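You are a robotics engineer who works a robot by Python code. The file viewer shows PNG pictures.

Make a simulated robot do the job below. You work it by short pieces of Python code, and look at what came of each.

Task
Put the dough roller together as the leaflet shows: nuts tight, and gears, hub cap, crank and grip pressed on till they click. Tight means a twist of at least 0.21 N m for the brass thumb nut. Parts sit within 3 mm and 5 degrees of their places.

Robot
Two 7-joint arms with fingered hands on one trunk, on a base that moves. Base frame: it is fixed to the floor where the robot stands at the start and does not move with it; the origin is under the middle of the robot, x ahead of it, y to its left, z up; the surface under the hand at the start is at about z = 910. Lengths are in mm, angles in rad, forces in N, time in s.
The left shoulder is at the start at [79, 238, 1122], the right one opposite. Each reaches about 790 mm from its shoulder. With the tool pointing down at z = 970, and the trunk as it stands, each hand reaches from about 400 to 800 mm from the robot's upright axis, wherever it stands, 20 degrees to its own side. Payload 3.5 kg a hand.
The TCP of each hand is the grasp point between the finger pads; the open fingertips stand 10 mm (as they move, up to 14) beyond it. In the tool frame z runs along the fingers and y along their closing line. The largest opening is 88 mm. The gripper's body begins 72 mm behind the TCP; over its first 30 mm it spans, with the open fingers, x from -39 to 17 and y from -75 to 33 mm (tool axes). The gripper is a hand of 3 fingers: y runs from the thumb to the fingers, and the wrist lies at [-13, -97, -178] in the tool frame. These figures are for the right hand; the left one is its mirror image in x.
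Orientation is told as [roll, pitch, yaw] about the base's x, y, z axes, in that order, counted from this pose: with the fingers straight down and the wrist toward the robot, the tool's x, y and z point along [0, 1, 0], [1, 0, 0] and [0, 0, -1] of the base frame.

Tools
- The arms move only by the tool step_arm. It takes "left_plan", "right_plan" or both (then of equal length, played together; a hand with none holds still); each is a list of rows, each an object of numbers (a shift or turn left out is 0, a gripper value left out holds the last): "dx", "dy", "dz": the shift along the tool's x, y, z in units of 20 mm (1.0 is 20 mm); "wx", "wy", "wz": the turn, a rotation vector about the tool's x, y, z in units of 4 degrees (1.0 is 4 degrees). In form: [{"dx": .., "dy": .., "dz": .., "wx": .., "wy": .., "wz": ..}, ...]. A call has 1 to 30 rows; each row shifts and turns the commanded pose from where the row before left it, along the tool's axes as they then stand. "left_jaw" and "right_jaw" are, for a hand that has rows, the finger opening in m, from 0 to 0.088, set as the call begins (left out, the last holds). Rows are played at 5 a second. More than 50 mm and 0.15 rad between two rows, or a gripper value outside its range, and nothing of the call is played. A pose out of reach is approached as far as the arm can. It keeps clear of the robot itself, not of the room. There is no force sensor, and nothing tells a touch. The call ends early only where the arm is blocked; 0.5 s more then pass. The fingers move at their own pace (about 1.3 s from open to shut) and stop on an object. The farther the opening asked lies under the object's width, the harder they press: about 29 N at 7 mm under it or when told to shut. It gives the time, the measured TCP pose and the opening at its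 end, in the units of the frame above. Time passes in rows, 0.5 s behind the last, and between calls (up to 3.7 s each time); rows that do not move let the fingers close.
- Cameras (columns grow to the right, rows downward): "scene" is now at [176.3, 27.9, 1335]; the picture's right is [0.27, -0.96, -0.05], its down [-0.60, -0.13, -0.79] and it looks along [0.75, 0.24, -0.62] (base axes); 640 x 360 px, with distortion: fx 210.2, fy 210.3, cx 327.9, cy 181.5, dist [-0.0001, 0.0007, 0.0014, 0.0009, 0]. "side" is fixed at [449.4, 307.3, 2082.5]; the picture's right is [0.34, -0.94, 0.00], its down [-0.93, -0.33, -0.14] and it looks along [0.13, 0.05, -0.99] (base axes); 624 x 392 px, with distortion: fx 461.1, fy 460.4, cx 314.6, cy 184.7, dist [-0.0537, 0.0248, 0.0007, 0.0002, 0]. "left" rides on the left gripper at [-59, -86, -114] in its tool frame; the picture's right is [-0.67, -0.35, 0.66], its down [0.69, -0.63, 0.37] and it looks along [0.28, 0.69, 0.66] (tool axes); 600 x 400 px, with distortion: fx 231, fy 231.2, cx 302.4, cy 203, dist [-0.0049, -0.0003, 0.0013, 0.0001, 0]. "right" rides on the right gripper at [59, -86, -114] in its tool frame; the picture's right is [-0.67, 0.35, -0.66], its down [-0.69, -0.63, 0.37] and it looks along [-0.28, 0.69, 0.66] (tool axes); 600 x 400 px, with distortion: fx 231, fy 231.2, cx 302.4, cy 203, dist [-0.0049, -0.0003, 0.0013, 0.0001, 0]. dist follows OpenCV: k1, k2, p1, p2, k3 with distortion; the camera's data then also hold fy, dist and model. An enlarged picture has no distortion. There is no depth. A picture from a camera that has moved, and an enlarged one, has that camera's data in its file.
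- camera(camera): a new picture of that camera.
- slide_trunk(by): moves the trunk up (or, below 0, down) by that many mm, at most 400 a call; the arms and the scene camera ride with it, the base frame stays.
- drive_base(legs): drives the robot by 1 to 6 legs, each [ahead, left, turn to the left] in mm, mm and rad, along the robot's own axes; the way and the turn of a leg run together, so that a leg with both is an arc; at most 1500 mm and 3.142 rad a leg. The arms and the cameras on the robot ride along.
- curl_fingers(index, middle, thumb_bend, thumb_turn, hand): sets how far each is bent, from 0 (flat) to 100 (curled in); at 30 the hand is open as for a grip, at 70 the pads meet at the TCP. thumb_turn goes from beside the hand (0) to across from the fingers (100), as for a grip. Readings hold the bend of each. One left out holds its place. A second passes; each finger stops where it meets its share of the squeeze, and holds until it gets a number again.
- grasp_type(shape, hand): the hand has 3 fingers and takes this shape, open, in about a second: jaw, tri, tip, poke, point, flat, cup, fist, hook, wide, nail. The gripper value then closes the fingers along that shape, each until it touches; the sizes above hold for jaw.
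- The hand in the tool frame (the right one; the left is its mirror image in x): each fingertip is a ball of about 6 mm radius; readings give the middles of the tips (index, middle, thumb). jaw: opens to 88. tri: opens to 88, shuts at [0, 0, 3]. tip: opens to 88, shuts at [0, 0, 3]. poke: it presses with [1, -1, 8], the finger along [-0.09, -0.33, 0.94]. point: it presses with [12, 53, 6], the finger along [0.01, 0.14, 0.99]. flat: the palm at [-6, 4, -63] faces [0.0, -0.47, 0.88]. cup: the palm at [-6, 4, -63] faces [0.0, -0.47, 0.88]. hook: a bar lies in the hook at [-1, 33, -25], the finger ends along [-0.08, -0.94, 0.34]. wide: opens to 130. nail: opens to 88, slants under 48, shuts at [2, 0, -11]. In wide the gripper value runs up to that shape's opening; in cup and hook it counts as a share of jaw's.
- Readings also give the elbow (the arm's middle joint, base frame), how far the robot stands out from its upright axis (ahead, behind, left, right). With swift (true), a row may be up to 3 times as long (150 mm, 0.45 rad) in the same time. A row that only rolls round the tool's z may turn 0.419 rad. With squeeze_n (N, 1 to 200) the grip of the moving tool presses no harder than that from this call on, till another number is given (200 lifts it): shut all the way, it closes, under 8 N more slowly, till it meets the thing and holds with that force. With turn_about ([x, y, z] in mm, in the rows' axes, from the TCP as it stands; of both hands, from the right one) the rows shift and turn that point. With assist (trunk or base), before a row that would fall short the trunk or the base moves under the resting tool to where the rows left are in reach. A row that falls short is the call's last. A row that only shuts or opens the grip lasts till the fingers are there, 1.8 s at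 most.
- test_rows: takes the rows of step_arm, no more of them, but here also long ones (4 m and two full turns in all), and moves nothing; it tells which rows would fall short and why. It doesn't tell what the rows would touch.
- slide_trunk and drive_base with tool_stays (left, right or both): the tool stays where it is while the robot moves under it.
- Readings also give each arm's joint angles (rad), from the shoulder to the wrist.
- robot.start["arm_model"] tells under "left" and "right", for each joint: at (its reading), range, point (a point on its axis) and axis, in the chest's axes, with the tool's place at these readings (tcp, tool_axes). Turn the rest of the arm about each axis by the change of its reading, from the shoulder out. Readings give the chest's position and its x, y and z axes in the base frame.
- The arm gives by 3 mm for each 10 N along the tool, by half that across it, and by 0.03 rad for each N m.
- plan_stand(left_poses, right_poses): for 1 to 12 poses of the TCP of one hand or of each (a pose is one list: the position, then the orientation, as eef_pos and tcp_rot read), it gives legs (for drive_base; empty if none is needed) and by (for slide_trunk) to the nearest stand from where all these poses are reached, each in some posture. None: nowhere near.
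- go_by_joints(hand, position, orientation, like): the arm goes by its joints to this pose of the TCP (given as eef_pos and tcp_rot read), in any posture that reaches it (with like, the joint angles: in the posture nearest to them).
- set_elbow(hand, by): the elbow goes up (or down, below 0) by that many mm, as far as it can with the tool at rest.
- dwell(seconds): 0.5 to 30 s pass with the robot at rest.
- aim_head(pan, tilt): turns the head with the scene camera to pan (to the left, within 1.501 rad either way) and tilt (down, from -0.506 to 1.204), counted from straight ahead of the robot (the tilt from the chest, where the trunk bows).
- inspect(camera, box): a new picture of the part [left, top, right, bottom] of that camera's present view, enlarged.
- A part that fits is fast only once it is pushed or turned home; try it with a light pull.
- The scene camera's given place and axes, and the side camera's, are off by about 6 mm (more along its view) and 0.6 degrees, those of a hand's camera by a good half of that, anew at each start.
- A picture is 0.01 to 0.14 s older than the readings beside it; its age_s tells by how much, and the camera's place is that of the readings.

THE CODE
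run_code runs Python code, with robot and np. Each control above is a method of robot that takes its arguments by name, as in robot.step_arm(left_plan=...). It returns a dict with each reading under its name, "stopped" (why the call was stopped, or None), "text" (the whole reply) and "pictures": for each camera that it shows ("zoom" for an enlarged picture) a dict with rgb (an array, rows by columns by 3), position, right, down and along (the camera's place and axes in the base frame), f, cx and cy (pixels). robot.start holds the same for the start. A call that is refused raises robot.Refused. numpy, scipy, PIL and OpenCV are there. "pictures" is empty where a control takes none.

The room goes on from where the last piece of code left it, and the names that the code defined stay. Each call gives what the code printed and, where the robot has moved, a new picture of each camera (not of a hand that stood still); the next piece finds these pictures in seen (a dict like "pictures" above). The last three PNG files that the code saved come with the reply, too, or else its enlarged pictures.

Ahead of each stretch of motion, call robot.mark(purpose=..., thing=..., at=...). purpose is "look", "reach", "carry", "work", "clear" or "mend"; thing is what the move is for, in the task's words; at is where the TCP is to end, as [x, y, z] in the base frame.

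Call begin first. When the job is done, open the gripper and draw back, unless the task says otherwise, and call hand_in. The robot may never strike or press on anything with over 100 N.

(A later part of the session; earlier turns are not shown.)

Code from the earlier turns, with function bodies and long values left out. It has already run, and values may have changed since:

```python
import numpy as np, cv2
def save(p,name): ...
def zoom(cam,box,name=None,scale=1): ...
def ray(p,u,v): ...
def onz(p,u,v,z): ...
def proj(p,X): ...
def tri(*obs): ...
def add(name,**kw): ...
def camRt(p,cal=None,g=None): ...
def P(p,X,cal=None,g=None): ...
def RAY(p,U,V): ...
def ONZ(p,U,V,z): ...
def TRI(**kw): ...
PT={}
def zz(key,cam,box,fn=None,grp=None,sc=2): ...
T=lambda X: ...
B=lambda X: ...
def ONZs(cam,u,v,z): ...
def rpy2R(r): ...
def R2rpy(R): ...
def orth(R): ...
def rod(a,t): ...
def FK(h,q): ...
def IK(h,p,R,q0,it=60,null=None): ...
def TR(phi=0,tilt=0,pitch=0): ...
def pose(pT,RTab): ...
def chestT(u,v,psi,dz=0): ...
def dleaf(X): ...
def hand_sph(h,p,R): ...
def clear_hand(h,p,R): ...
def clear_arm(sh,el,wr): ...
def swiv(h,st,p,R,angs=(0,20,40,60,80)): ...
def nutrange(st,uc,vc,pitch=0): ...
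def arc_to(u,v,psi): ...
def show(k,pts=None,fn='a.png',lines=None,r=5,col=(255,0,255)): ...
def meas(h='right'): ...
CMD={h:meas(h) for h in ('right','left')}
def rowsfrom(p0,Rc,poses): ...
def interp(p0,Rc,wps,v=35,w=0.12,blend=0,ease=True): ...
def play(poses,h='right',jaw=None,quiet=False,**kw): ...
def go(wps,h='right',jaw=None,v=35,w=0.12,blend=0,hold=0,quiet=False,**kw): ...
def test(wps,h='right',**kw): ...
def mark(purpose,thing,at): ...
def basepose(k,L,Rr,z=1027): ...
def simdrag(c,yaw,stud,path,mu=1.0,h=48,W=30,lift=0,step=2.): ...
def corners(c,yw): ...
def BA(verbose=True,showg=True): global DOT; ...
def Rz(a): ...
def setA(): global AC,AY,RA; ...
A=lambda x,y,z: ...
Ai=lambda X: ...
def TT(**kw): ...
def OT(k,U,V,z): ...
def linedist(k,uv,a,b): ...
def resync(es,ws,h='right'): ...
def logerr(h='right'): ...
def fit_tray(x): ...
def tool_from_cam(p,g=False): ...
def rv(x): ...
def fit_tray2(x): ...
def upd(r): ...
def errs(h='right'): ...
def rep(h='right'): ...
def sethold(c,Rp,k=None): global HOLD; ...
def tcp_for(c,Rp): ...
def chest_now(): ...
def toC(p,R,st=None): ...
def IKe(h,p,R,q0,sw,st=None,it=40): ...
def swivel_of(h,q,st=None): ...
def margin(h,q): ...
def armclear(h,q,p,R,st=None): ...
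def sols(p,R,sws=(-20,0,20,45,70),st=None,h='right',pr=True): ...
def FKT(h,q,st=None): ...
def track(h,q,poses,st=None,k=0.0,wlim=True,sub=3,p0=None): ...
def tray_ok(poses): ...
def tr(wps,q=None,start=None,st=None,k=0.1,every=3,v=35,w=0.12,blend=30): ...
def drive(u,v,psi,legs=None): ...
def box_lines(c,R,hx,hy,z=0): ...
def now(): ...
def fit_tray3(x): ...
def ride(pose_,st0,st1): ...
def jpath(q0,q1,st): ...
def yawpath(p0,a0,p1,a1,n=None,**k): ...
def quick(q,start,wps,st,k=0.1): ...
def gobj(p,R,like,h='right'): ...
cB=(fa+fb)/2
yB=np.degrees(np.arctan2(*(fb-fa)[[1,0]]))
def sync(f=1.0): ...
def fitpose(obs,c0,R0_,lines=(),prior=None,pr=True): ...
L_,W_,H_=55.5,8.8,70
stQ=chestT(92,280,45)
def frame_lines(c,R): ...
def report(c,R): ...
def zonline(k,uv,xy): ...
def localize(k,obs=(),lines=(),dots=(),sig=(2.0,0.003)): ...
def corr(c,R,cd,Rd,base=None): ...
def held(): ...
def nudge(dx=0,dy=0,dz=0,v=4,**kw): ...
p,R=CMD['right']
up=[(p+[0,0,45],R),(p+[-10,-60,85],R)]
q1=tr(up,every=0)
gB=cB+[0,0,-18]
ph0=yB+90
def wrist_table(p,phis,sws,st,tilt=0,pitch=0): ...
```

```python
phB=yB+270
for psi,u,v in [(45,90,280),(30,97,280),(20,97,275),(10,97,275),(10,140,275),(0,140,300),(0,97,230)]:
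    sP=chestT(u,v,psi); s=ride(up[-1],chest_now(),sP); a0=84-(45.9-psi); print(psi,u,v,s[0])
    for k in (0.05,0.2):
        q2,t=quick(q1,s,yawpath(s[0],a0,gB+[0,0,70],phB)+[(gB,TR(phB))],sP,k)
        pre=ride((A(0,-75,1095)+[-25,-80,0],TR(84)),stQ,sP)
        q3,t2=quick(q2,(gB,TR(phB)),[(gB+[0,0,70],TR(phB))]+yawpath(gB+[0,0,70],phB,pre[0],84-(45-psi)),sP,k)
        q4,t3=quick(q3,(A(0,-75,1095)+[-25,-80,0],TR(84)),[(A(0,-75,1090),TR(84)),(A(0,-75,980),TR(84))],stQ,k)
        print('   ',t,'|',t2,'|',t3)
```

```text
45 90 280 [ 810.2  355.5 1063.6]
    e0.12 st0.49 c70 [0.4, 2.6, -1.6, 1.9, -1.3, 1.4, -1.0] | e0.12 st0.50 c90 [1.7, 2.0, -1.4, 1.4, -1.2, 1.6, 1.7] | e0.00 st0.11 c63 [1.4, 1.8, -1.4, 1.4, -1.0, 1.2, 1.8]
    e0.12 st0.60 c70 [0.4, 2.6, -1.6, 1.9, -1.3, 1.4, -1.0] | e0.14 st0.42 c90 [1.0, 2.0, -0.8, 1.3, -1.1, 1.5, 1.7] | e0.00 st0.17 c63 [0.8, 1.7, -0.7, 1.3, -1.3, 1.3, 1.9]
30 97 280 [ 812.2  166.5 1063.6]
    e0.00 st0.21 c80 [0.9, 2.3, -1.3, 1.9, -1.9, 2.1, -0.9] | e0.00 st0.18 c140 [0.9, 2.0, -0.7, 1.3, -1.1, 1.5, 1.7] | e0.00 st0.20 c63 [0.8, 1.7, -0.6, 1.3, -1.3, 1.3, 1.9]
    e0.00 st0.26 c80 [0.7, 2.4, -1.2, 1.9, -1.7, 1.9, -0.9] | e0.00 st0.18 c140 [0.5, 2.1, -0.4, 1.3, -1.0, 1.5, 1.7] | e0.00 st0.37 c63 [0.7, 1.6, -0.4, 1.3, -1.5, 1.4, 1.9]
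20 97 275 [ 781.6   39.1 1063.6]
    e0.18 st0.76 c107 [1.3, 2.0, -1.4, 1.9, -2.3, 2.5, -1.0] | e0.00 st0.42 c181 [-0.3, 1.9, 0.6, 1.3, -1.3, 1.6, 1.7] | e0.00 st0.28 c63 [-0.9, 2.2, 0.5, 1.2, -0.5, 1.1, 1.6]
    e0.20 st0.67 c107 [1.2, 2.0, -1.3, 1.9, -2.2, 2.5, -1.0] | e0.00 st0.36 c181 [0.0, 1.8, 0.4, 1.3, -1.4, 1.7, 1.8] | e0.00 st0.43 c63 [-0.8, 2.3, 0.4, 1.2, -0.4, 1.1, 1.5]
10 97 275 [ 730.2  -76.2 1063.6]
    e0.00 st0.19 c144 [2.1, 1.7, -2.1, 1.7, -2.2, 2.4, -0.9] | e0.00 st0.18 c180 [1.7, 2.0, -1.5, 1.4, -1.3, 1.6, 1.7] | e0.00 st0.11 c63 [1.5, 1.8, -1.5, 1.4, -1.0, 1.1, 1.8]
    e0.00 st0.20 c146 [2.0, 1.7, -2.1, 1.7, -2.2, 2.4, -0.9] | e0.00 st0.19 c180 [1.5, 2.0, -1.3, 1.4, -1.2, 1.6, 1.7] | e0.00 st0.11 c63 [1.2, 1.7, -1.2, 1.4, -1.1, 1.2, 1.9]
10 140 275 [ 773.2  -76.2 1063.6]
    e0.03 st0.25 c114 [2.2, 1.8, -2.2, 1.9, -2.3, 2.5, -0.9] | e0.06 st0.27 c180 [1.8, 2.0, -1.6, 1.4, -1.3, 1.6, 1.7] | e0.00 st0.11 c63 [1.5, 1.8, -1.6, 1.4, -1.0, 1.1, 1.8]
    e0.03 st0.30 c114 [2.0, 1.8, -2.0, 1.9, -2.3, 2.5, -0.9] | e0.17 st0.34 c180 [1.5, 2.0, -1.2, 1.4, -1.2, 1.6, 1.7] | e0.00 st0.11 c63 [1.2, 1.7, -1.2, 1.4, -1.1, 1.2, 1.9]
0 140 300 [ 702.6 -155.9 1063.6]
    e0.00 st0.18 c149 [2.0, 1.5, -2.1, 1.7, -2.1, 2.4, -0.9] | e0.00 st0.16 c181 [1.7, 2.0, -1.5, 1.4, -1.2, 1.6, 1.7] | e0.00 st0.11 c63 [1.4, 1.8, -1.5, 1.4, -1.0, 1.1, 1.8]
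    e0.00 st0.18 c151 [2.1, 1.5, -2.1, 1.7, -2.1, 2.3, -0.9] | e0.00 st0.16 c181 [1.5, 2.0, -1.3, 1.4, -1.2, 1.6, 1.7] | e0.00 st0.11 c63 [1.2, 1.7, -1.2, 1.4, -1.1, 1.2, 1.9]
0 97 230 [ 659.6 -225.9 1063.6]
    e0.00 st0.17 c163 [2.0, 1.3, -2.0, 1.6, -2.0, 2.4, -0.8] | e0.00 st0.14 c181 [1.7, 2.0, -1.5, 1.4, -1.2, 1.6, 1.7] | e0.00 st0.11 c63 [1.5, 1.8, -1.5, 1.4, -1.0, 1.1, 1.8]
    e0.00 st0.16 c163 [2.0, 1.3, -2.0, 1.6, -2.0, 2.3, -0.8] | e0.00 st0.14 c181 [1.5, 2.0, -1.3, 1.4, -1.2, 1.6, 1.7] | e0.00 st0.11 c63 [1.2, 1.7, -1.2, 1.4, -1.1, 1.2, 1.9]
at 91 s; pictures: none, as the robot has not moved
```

```python
mark('clear','side frame',up[-1][0])
go([CMD['right']],jaw=40,hold=1,quiet=True)
go(up,blend=20,quiet=True)
mark('reach','side frame',gB)
r=drive(97,255,3)
def phi_of(R): return np.degrees(np.arctan2(R[1,1],R[0,1]))
RgB=TR(phB); gB=cB+[0,0,-18]+RgB@[1.5,0,0]
s=CMD['right']; wp=yawpath(s[0],phi_of(s[1]),gB+[0,0,55],phB)
test(wp+[(gB,RgB)]); tr(wp+[(gB,RgB)],every=6)
```

```text
robot [ 96.9 262. ] 3.8 | head pan, tilt: [-0.848, 0.55]
t=96.5 right cmd [ 690.  -155.1 1067.1] err [0. 0. 0.] [0.0, 0.0, 0.0] eeferr [-2.4  1.4  1.2] w 39.5 elb [ 347. -230. 1143.] q [1.09, 1.45, -0.47, 1.26, -1.82, 1.65, 2.07] 
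11 every row is in reach
right fingertips at the last pose, as now bent (base frame): [[531.0, -98.0, 968.0], [523.0, -87.0, 967.0], [571.0, -63.0, 969.0]]
hand clearance 189.92725663753527
   0 [ 687. -155. 1066.] [1.13, 1.43, -0.51, 1.21, -1.8, 1.67, 1.98] e 0.0 sw -18 elb [ 352. -229. 1143.] clr 143
   6 [ 649. -153. 1056.] [1.41, 1.4, -0.92, 0.95, -1.7, 2.17, 0.97] e 0.0 sw -8 elb [ 378. -208. 1168.] clr 164
   12 [ 612. -151. 1046.] [1.74, 1.35, -1.56, 0.89, -1.86, 2.65, -0.09] e 0.0 sw 14 elb [ 397. -183. 1204.] clr 192
   18 [ 575. -149. 1036.] [2.04, 1.35, -2.05, 1.18, -1.96, 2.69, -0.76] e 0.0 sw 30 elb [ 387. -173. 1248.] clr 201
   24 [ 539. -147. 1017.] [2.2, 1.45, -2.17, 1.63, -2.12, 2.48, -1.02] e 0.0 sw 30 elb [ 357. -188. 1267.] clr 209
   26 [ 537. -147.  972.] [2.03, 1.45, -2.07, 1.66, -2.07, 2.34, -0.88] e 0.0 sw 30 elb [ 366. -194. 1243.] clr 163
   maxerr 0.0 maxstep 0.18 minclr 143
at 97 s; pictures: scene, right, left, side
```

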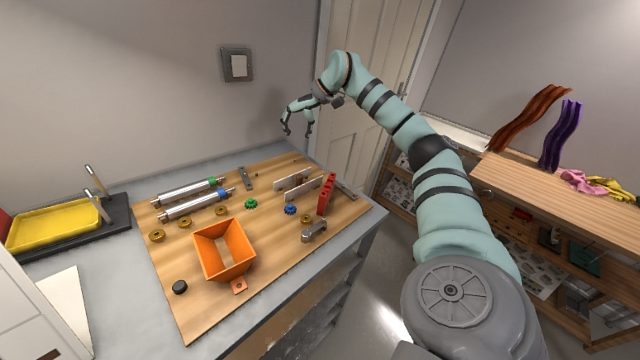

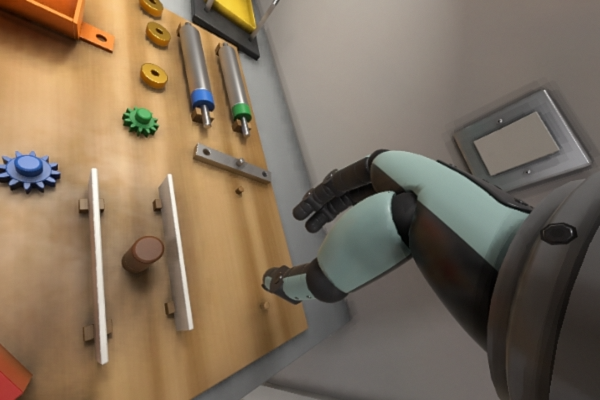

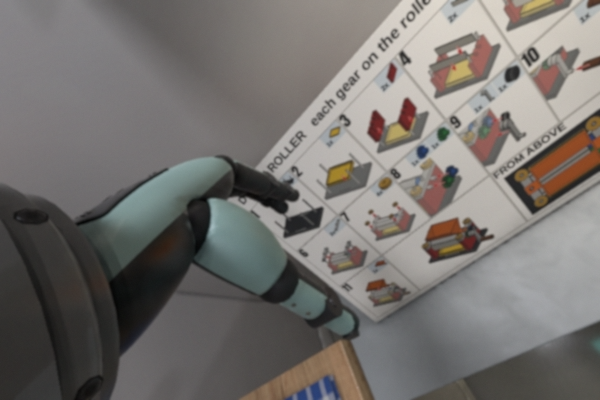

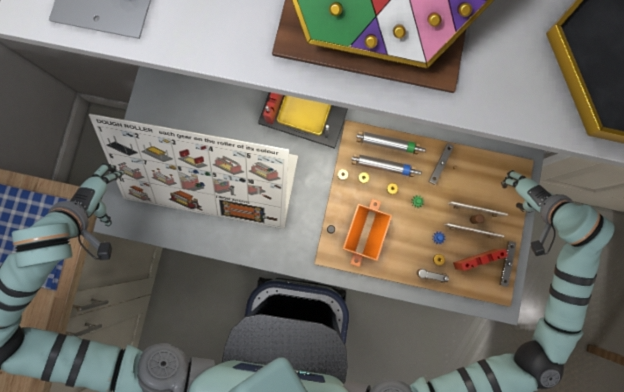

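```python
go(wp,w=0.14)
zz('r24','right',[100,110,440,380]); show('r24',{n:PT[n] for n in ['fBl','fBr','bBf','bBn','n4','gb','cp','ch']},'a.png')
```

```text
t=102.1 right cmd [ 537.5 -146.8 1026.5] err [-2.  -0.3 -0.8] [-0.11, 0.01, -0.17] eeferr [-2.8 -0.8 -0.6] w 39.5 elb [ 352. -192. 1267.] q [2.24, 1.49, -2.16, 1.66, -2.18, 2.55, -1.07]
at 102 s; pictures: scene, right, side, a.png
```

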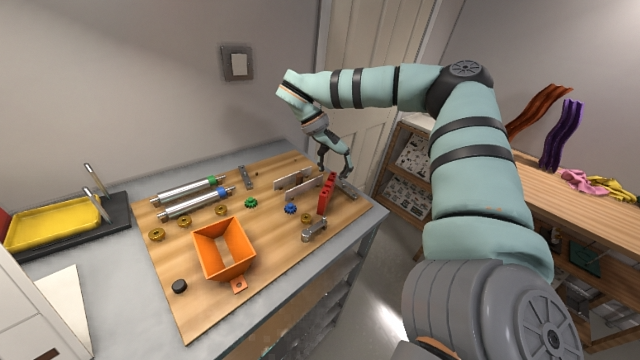

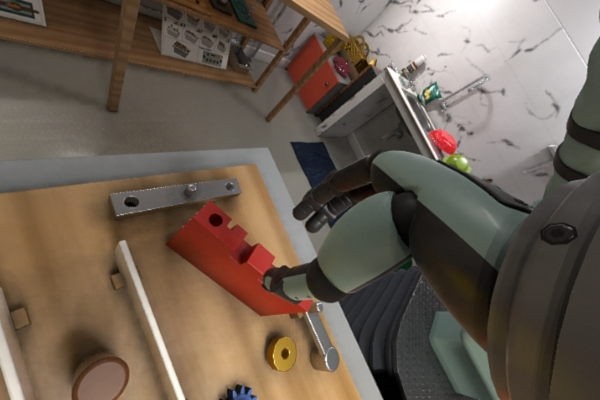

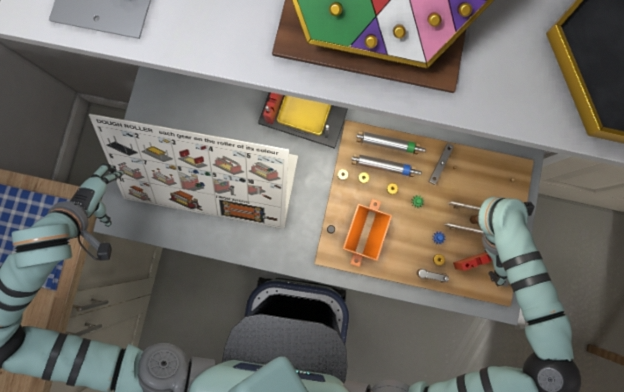

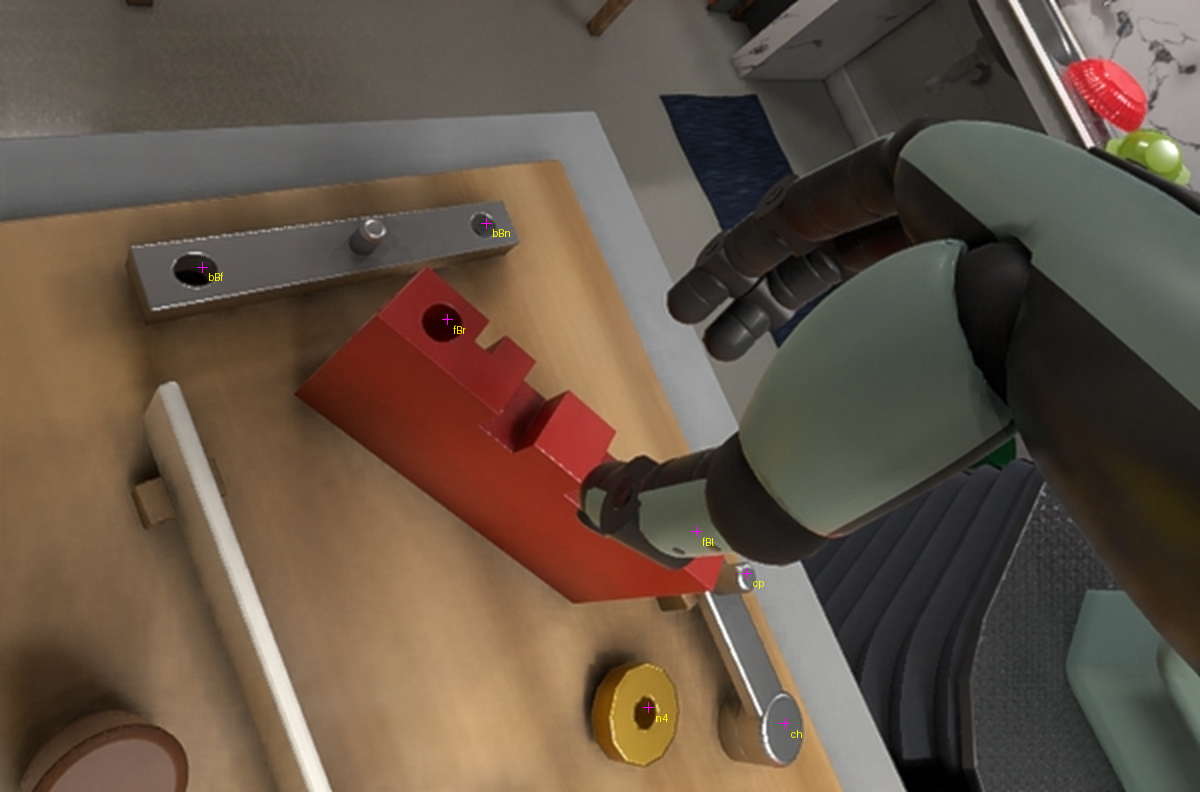

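```python
add('fBr',r24=(443,323));add('bBf',r24=(196,270));add('bBn',r24=(484,224));add('n4',r24=(646,712));add('ch',r24=(782,729));add('cp',r24=(745,577))
GSIG={'scene':(1.0,0.0015),'right':(1.1,0.0015),'left':(1.0,0.0015)}
BA(showg=False); setA(); print(AC,AY)
def truesync(k):
    p,R=tool_from_cam(k,True); print('true-cmd',p-CMD['right'][0],'bias',p-tool_from_cam(k)[0]); CMD['right']=(p,R)
truesync('r24')
fa=T(PT['fBl']);fb=T(PT['fBr']);cB=(fa+fb)/2;yB=np.degrees(np.arctan2(*(fb-fa)[[1,0]])); RgB=TR(yB+270); gB=cB+[0,0,-18]+RgB@[1.5,0,0]
go([(gB+[0,0,35],RgB),(gB,RgB)],v=15,quiet=True)
go([CMD['right']],jaw=0)
mark('carry','side frame',A(0,-75,980))
stQ=chestT(90,270,45); pre=ride((A(0,-75,1100)+[-20,-70,0],TR(84)),stQ,chest_now())
wp=[(gB+[0,0,75],RgB)]+yawpath(gB+[0,0,75],yB+270,pre[0],phi_of(pre[1]))
print(pre[0]); test(wp)
```

```text
rms px 0.6826880318291838 dot [ -5.  -10.3  -7.3]
scene [-7.7 -5.3  5.3] [0.25, 0.43, 0.02] sd [1.  1.1 1. ]
side [-1.2  0.5  0.5] [-0.09, -0.21, 0.14] sd [1.6 2.  1.1]
right [0.1 2.2 2.5] [0.12, 0.21, 0.21] sd [0.5 0.6 0.9]
left [-0.  -0.4  0.9] [-0.21, -0.4, -0.1] sd [1.3 1.2 1.3]
pt sd [0.5 0.6 1. ]
[815.4 353.    0. ] -6.059265446106422
true-cmd [-2.6 -0.3 -0.7] bias [-0.6 -0.   0.1]
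t=105.0 right cmd [ 537.9 -146.6  971.1] err [ 0.  -2.   1.2] [-0.2, 0.33, 0.28] eeferr [-1.8 -0.1 -0.9] w 14.2 elb [ 362. -196. 1242.] q [2.03, 1.48, -2.05, 1.68, -2.1, 2.37, -0.9] 
[ 581.9 -245.4 1098.5]
11 every row is in reach
right fingertips at the last pose, as now bent (base frame): [[612.0, -159.0, 1096.0], [623.0, -168.0, 1096.0], [599.0, -181.0, 1097.0]]
hand clearance 226.43630340058564
at 105 s; pictures: scene, right, side
```

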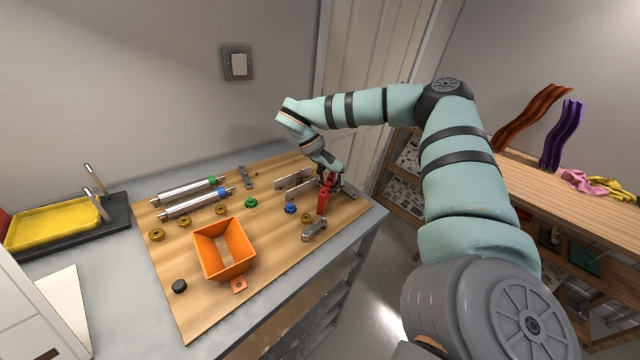

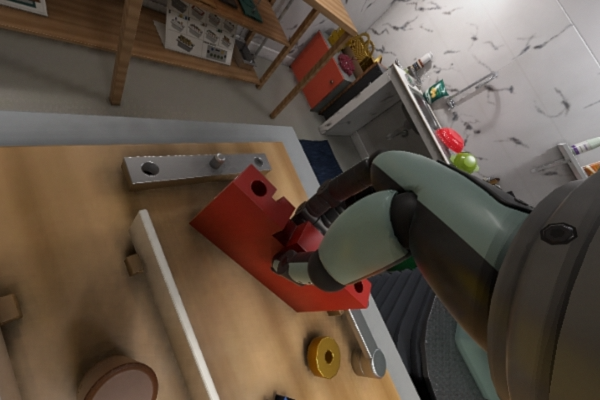

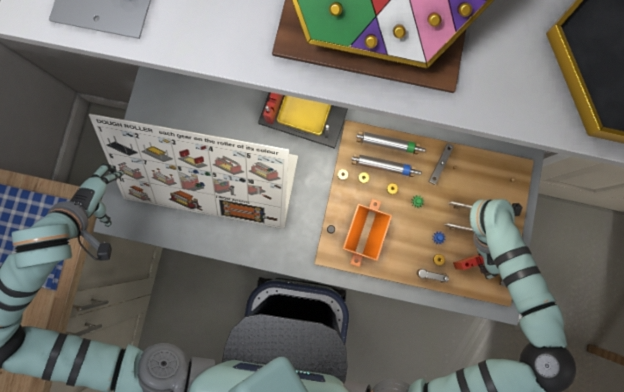

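```python
ZS=T(PT['sFR'])[2]; ZB=ZS-100; print(ZS)
stQ=chestT(92,245,35); pre=ride((A(0,-75,1100)+[-15,-60,0],TR(84)),stQ,chest_now())
wp=[(gB+[0,0,75],RgB)]+yawpath(gB+[0,0,75],yB+270,pre[0],phi_of(pre[1]))
print(pre[0])
go(wp,w=0.13,blend=15,quiet=True)
r=drive(92,245,35)
zz('r25','right',[160,140,400,325],'a.png'); zz('sc14','scene',[250,110,370,200],'b.png')
```

```text
1027.5971097380777
[ 683.  -125.2 1098.3]
robot [ 91.7 243. ] 35.0 | head pan, tilt: [-0.848, 0.55]
t=112.6 right cmd [ 794.7  219.5 1099.3] err [0. 0. 0.] [0.0, 0.0, 0.0] eeferr [-2.1 -2.5 -0.9] w 8.8 elb [ 551.  -29. 1227.] q [1.79, 1.54, -1.44, 1.17, -1.3, 1.55, 1.83]
at 113 s; pictures: scene, right, left, side, a.png, b.png
```

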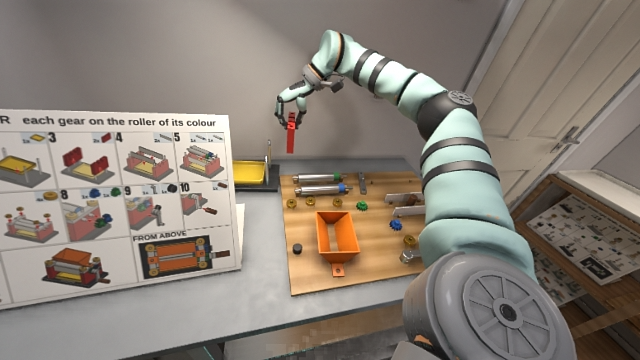

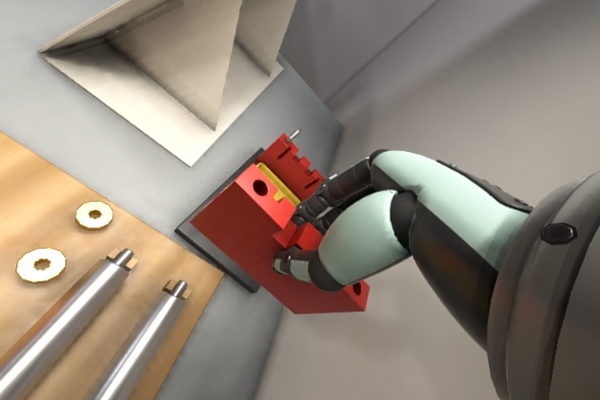

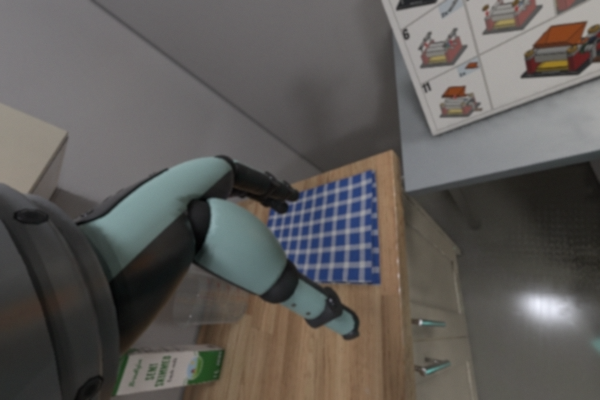

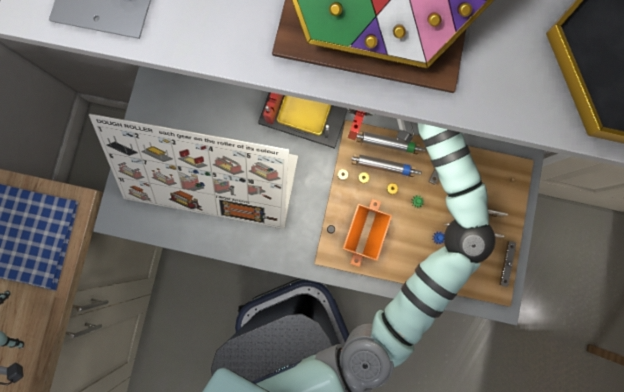

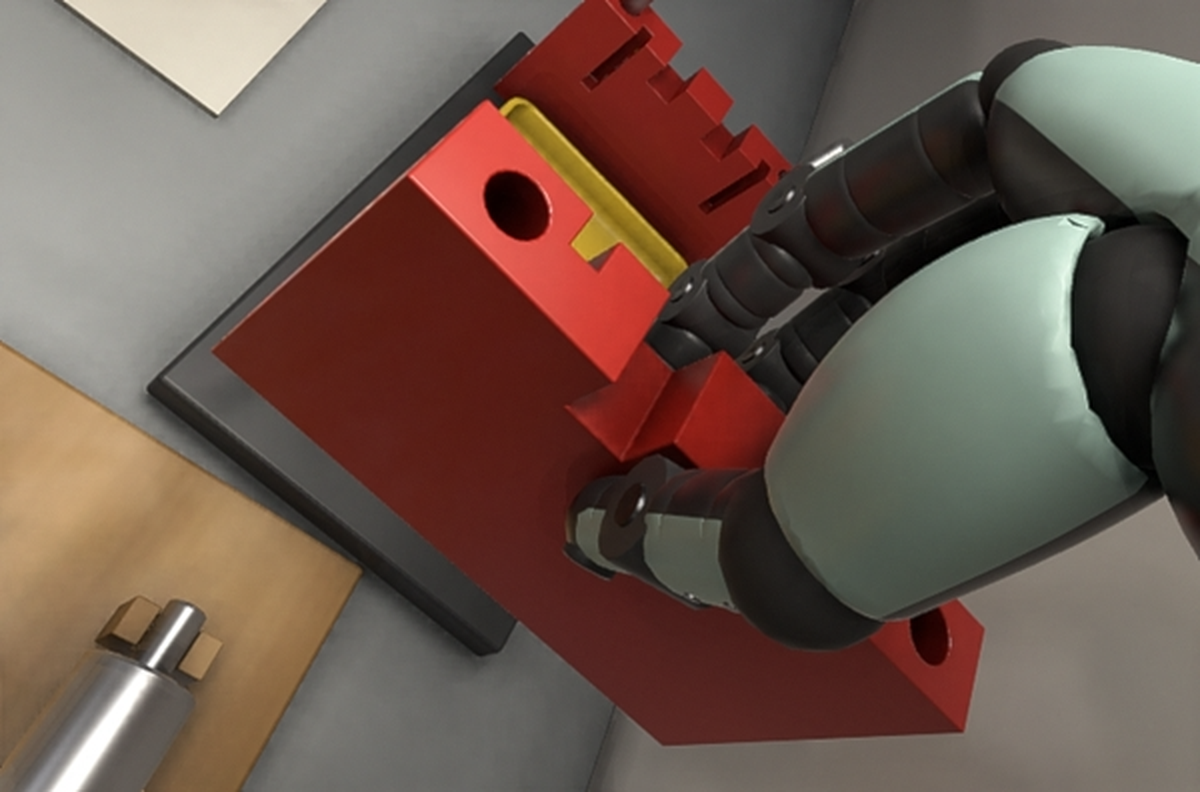

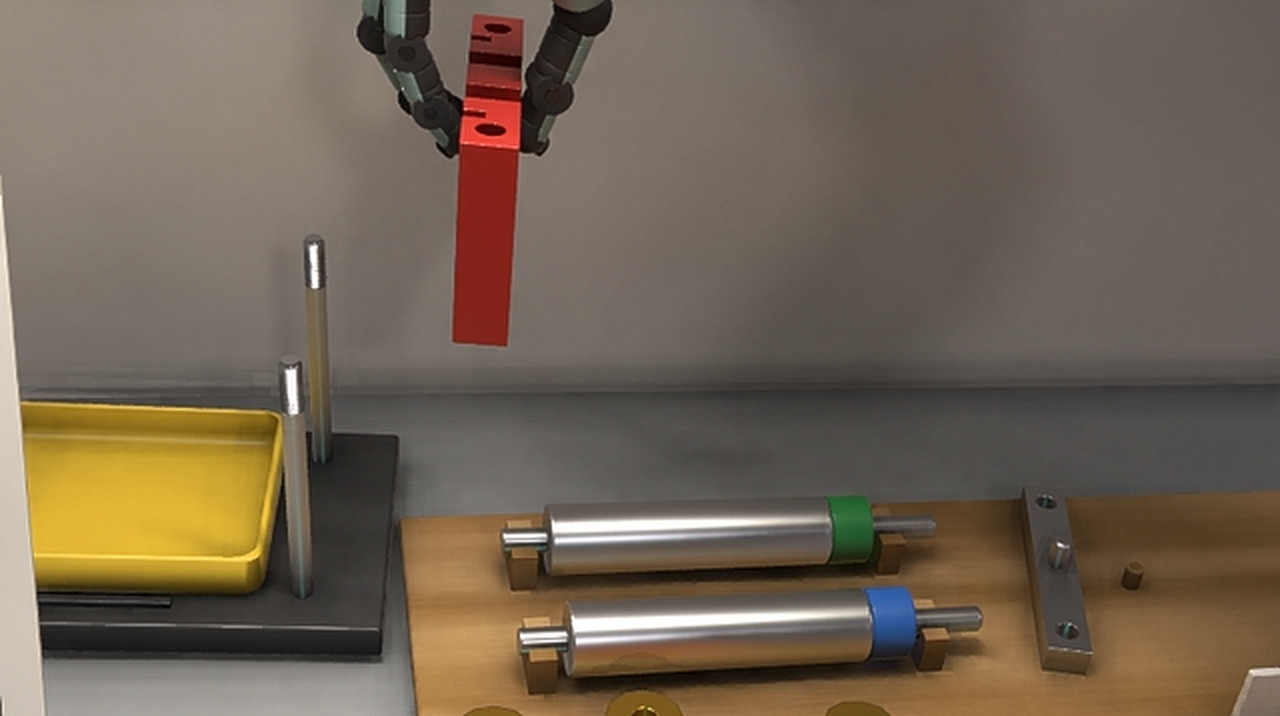

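```python
localize('r25',obs=[('r25',(164,377),A(-64,-104,ZB)),('r25',(499,651),A(64,-104,ZB)),('r25',(522,30),A(-64,104,ZB)),('r25',(362,569),T(PT['bbl']))])
localize('sc14',obs=[('sc14',(290,360),T(PT['sFR'])),('sc14',(314,239),T(PT['sRR'])),('sc14',(400,518),T(PT['bbl'])),('sc14',(1067,630),T(PT['bAn'])),('sc14',(1046,502),T(PT['bAf']))])
o1=[('r25',(517,205),(-44,0,0)),('r25',(931,637),(44,0,0)),('r25',(409,175),(-L_,-W_,0)),('r25',(486,98),(-L_,W_,0)),('r25',(212,352),(-L_,-W_,-H_)),('r25',(663,745),(L_,-W_,-H_)),('r25',(964,731),(L_,-W_,0)),('r25',(985,628),(L_,W_,0))]
o2=[('sc14',(491,129),(-44,0,0)),('sc14',(497,28),(44,0,0)),('sc14',(459,144),(-L_,W_,0)),('sc14',(520,149),(-L_,-W_,0)),('sc14',(452,341),(-L_,W_,-H_)),('sc14',(507,346),(-L_,-W_,-H_))]
c_=now()[0]+[0,0,19]
c1,R1=fitpose(o1,c_,RA); report(c1,R1); c2,R2=fitpose(o1+o2,c_,RA); report(c2,R2)
tg=corr(c2,R2,A(0,-75,ZS+70+5),RA)
go([(tg[0]+[0,-5,8],tg[1]),tg],v=20,blend=5)
zz('r26','right',[160,140,400,325],'a.png'); zz('sc15','scene',[240,110,320,190],'b.png'); zz('sd29','side',[290,75,390,138],'c.png')
```

```text
loc [ 0.2 -1.8  0.8] [-0.08, -0.09, -0.07] res [-2. -0.  2. -1.  1.  1. -2.  1.]
loc [-0.3 -0.  -0. ] [-0.02, -0.01, 0.02] res [ 0.  1. -1. -1.  1.  1. -0.  0. -0. -0.]
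fit [ 796.4  213.4 1118.2] [1.43, 0.44, -1.35] sd [0.07, 0.12, 0.14, 0.12, 0.1, 0.1] res [-1. -1. -0. -4. -1.  0.  2.  2. -0. -0. -1. -0.  0.  2.  1.  1.]
  holes bottom [ -48.9 -138.1 1048.7] [  39.1 -140.2 1047.7] rot in A [1.38, 0.59, -1.35]
fit [ 796.4  213.9 1117.4] [1.16, 0.08, -1.67] sd [0.07, 0.08, 0.09, 0.11, 0.07, 0.07] res [-2. -1. -2. -5. -2.  0.  1.  3.  2.  1. -1.  1. -2.  1. -1.  0. -1. -2.  3. -4.  0. -4. -2. -3. -0. -1. -1. -1.]
  holes bottom [ -48.3 -137.6 1047.6] [  39.6 -140.2 1047.3] rot in A [1.15, 0.2, -1.67]
t=114.7 right cmd [ 805.5  283.6 1084.4] err [-0.4  0.2  0.8] [-0.03, -0.13, -0.31] eeferr [-2.1 -0.4  0.7] w 8.8 elb [ 571.   26. 1221.] q [1.79, 1.35, -1.44, 1.06, -1.33, 1.51, 1.88]
at 115 s; pictures: scene, right, side, a.png, b.png, c.png
```

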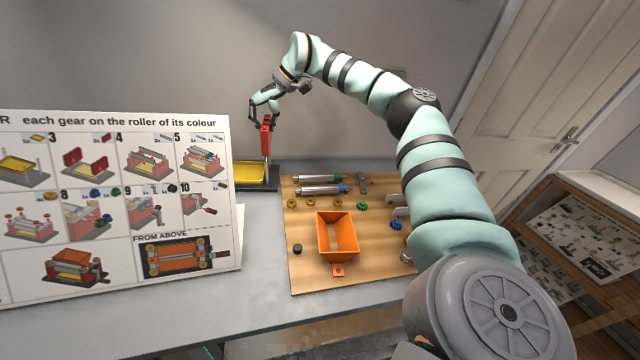

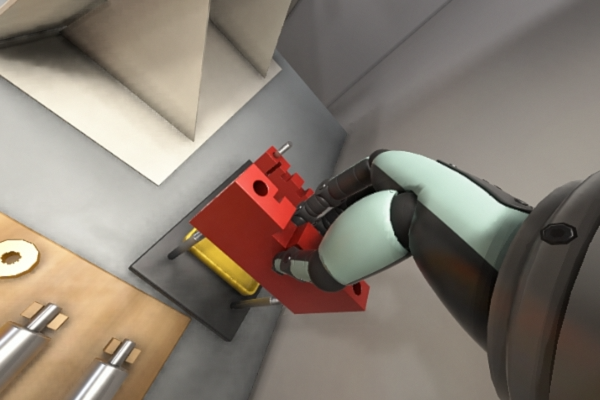

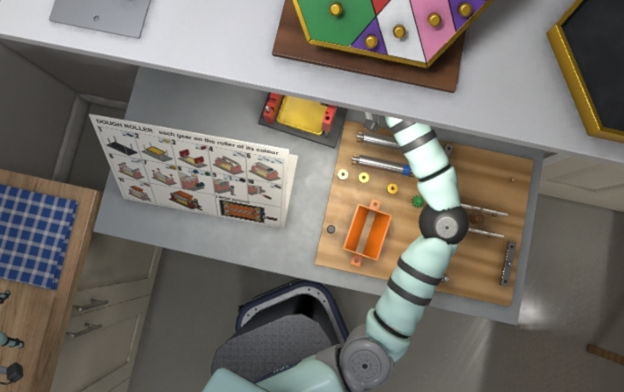

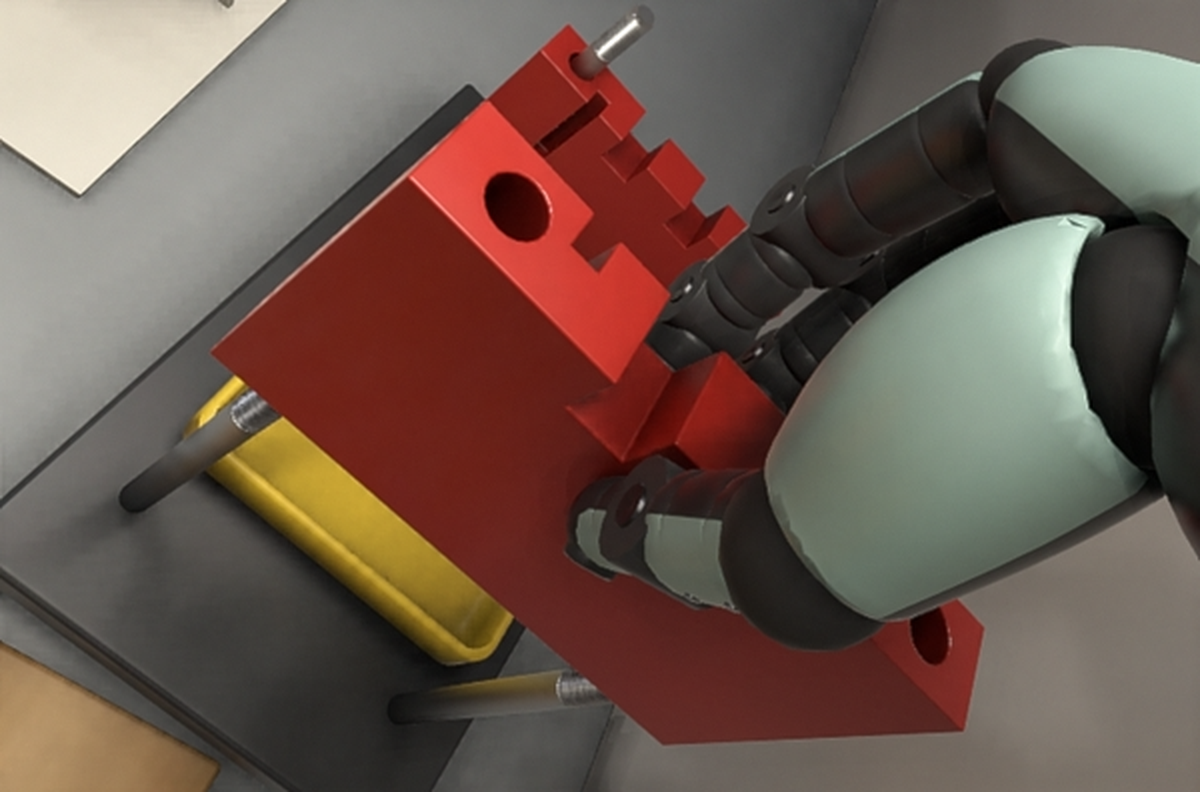

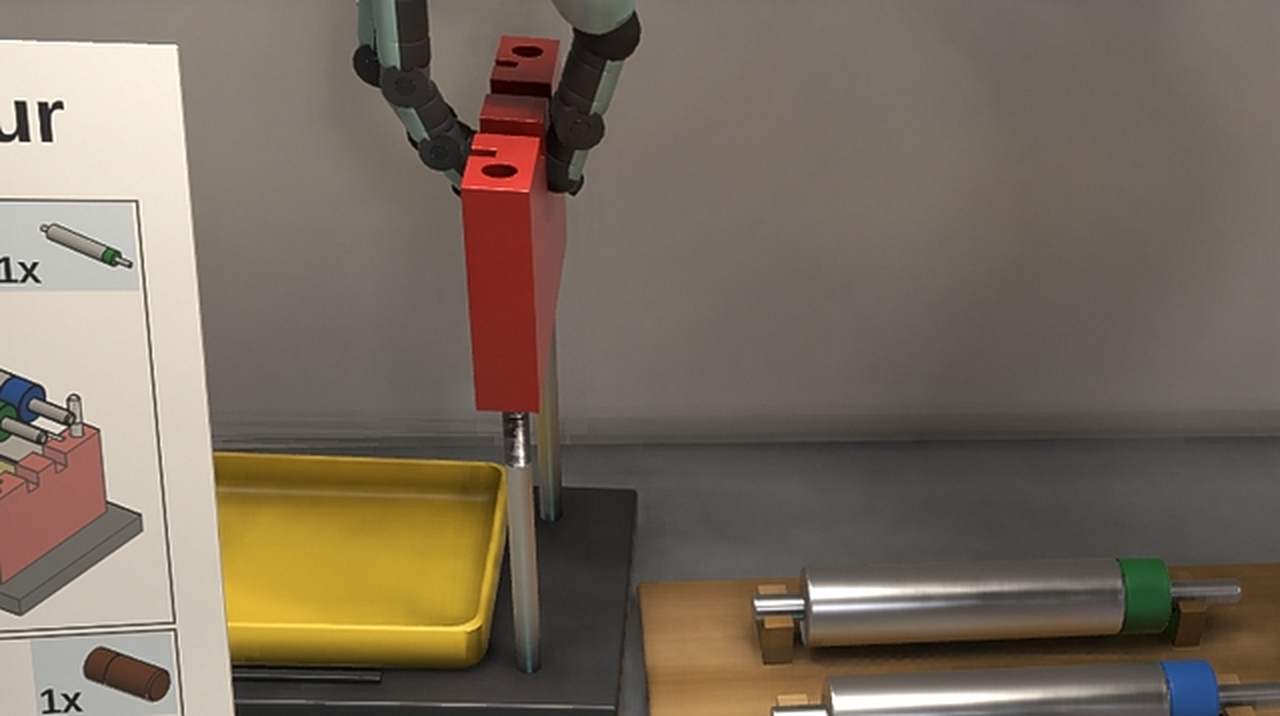

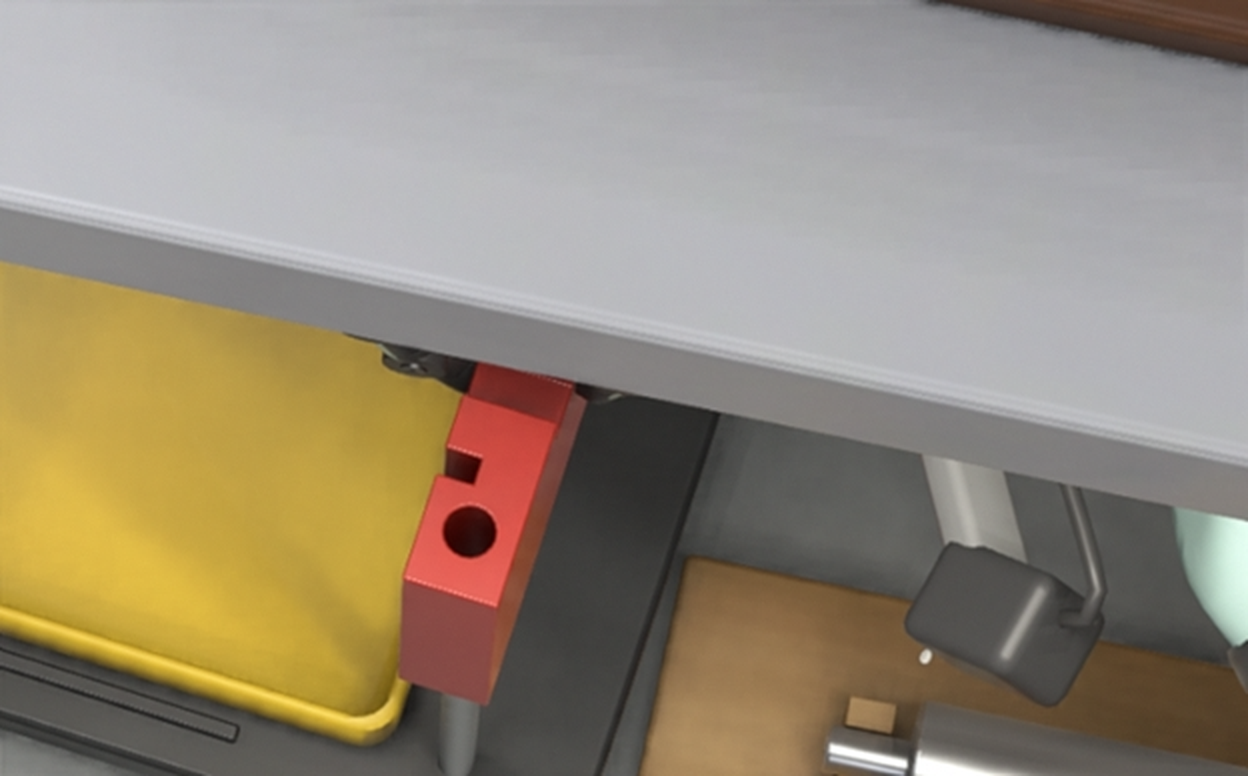

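```python
localize('r26',obs=[('r26',(134,498),A(-44,-75,ZB)),('r26',(403,710),A(44,-75,ZB)),('r26',(472,83),A(-64,104,ZB)),('r26',(221,769),T(PT['bbl'])),('r26',(644,16),T(PT['sFL']))],
  lines=[('r26',(236,420),A(-44,-75,930),A(-44,-75,1020)),('r26',(552,690),A(44,-75,930),A(44,-75,1020))],dots=[('sd29',(926,656))])
localize('sc15',obs=[('sc15',(529,664),A(-44,-75,ZB)),('sc15',(551,514),A(44,-75,ZB)),('sc15',(638,583),T(PT['bbl'])),('sc15',(518,462),A(-44,-75,ZS-20))])
o1=[('r26',(518,206),(-44,0,0)),('r26',(931,636),(44,0,0)),('r26',(410,176),(-L_,-W_,0)),('r26',(487,99),(-L_,W_,0)),('r26',(211,352),(-L_,-W_,-H_)),('r26',(663,744),(L_,-W_,-H_)),('r26',(964,730),(L_,-W_,0)),('r26',(985,627),(L_,W_,0))]
o2=[('sc15',(499,171),(-44,0,0)),('sc15',(527,51),(44,0,0)),('sc15',(461,187),(-L_,W_,0)),('sc15',(531,190),(-L_,-W_,0)),('sc15',(477,409),(-L_,W_,-H_)),('sc15',(539,412),(-L_,-W_,-H_))]
o3=[('sd29',(470,531),(-44,0,0)),('sd29',(403,578),(-L_,W_,0)),('sd29',(497,606),(-L_,-W_,0)),('sd29',(400,678),(-L_,W_,-H_)),('sd29',(488,703),(-L_,-W_,-H_))]
c_=A(0,-75,1103)
c1,R1=fitpose(o1,c_,RA); report(c1,R1); c2,R2=fitpose(o1+o2+o3,c_,RA); report(c2,R2)
```

```text
loc [-0.2 -0.5 -0.5] [0.02, -0.0, -0.12] res [ 2.  0. -1. -0. -1. -1. -3. -1.  0. -2. -4. -1.  1. -1.]
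loc [-0.5  0.1  0.3] [-0.01, 0.0, -0.02] res [-1.  1. -0. -1.  1.  0. -0. -0.]
fit [ 806.5  279.6 1102.9] [0.3, 0.52, 0.17] sd [0.07, 0.12, 0.15, 0.12, 0.1, 0.1] res [-1. -1.  0. -4. -1.  0.  2.  1. -0.  0. -1. -0.  0.  2.  1.  1.]
  holes bottom [ -45.7  -73.7 1033.3] [  42.3  -73.5 1032.5] rot in A [0.25, 0.54, 0.17]
fit [ 806.4  279.5 1103.1] [0.06, 0.53, 0.3] sd [0.06, 0.06, 0.08, 0.08, 0.06, 0.06] res [-2. -1.  1. -4. -2.  0.  0.  1. -3.  2. -2.  1.  1.  2.  1.  0.  0. -1.  1.  0. -0. -1. -2.  0. -1.  1. -1.  1.  1. -1.  1. -4.  1. -2. -2. -1. -2.  1.]
  holes bottom [ -45.8  -74.3 1033.5] [  42.2  -73.8 1032.7] rot in A [0.0, 0.53, 0.3]
at 115 s; pictures: none, as the robot has not moved
```

```python
tg=corr(c2,R2,A(0,-75,ZS+70+2),RA)
go([tg,(tg[0]-[0,0,8],tg[1])],v=2.5,w=0.02)
zz('r27','right',[160,140,400,325],'a.png'); zz('sc16','scene',[240,110,320,190],'b.png')
```

```text
t=116.2 right cmd [ 806.8  282.5 1072.9] err [-1.3 -0.6  1.3] [-0.07, -0.07, -0.14] eeferr [-1.  -0.3  0.2] w 8.8 elb [ 576.   22. 1213.] q [1.76, 1.36, -1.44, 1.08, -1.32, 1.47, 1.88]
at 116 s; pictures: scene, right, side, a.png, b.png
```

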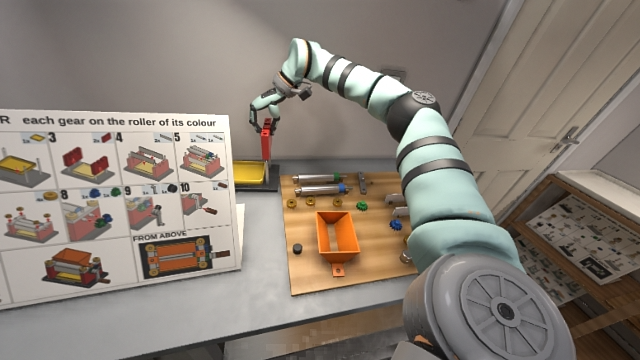

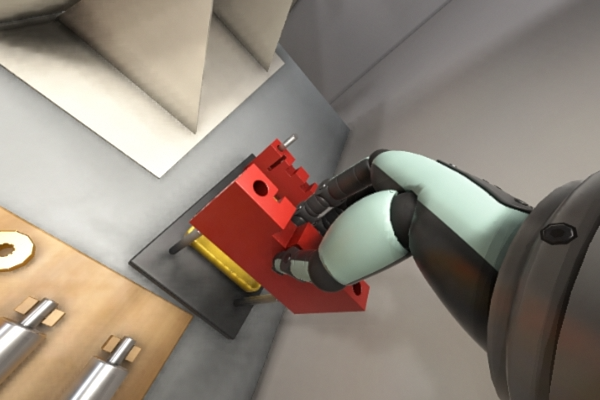

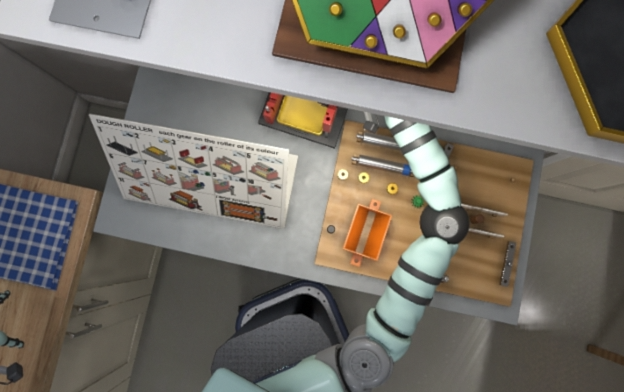

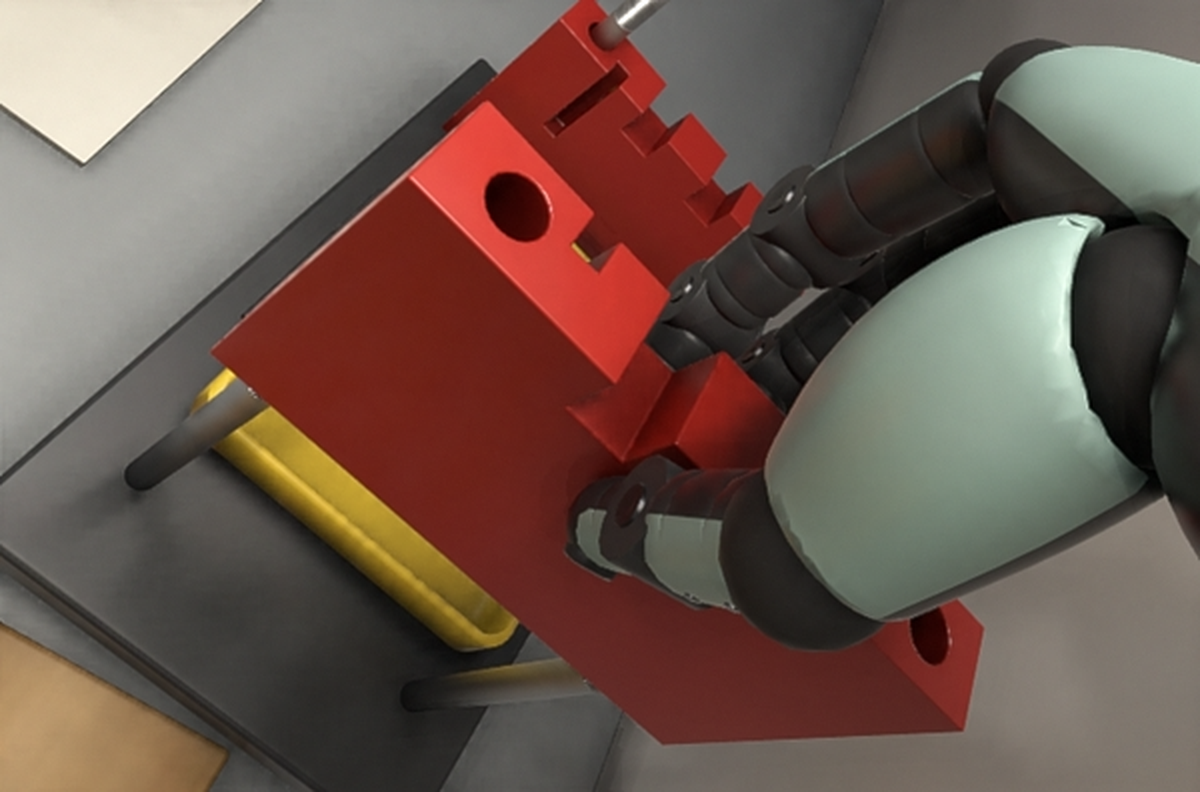

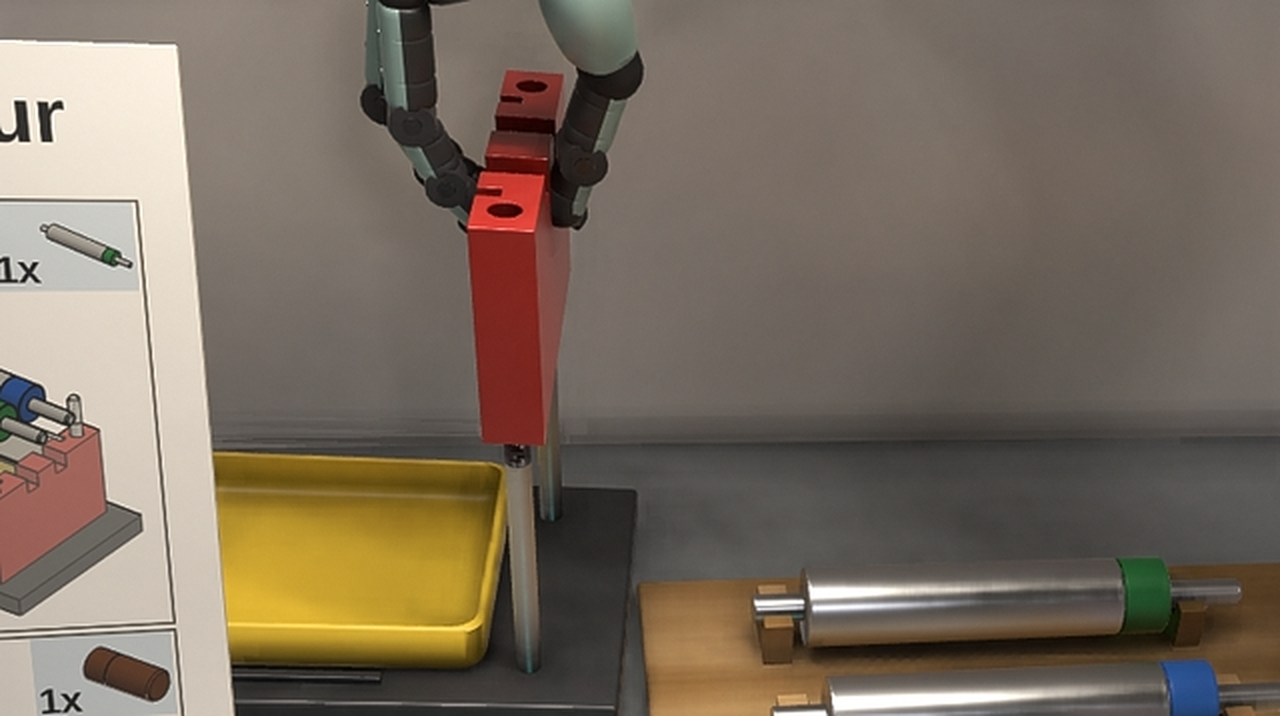

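```python
nudge(0.5,0,-48,v=10); e=errs()[0]
if e[2]<4:
    p,R=CMD['right']; go([(p+[0,0,-39],R),(p+[0,0,-46],R)],v=9)
zz('sd30','side',[255,85,365,154]); show('sd30',None,'b.png',lines=frame_lines(A(0,-75,ZB+70),RA)+box_lines(A(0,0,ZB+17.8),RA,50,59.6))
zz('sc17','scene',[225,135,305,200],'a.png')
```

```text
t=117.7 right cmd [ 807.3  282.5 1024.9] err [-0.5 -0.  -0.3] [-0.05, -0.06, 0.0] eeferr [-2.  -0.8 -0.9] w 8.8 elb [ 577.   13. 1198.] q [1.65, 1.37, -1.42, 1.15, -1.28, 1.34, 1.91] 
t=119.4 right cmd [807.3 282.5 978.9] err [-1.7  0.3  1.3] [-0.05, -0.09, -0.09] eeferr [-1.  -0.6  1.5] w 8.8 elb [ 577.    8. 1177.] q [1.55, 1.36, -1.4, 1.18, -1.24, 1.23, 1.92]
at 119 s; pictures: scene, right, side, b.png, a.png
```

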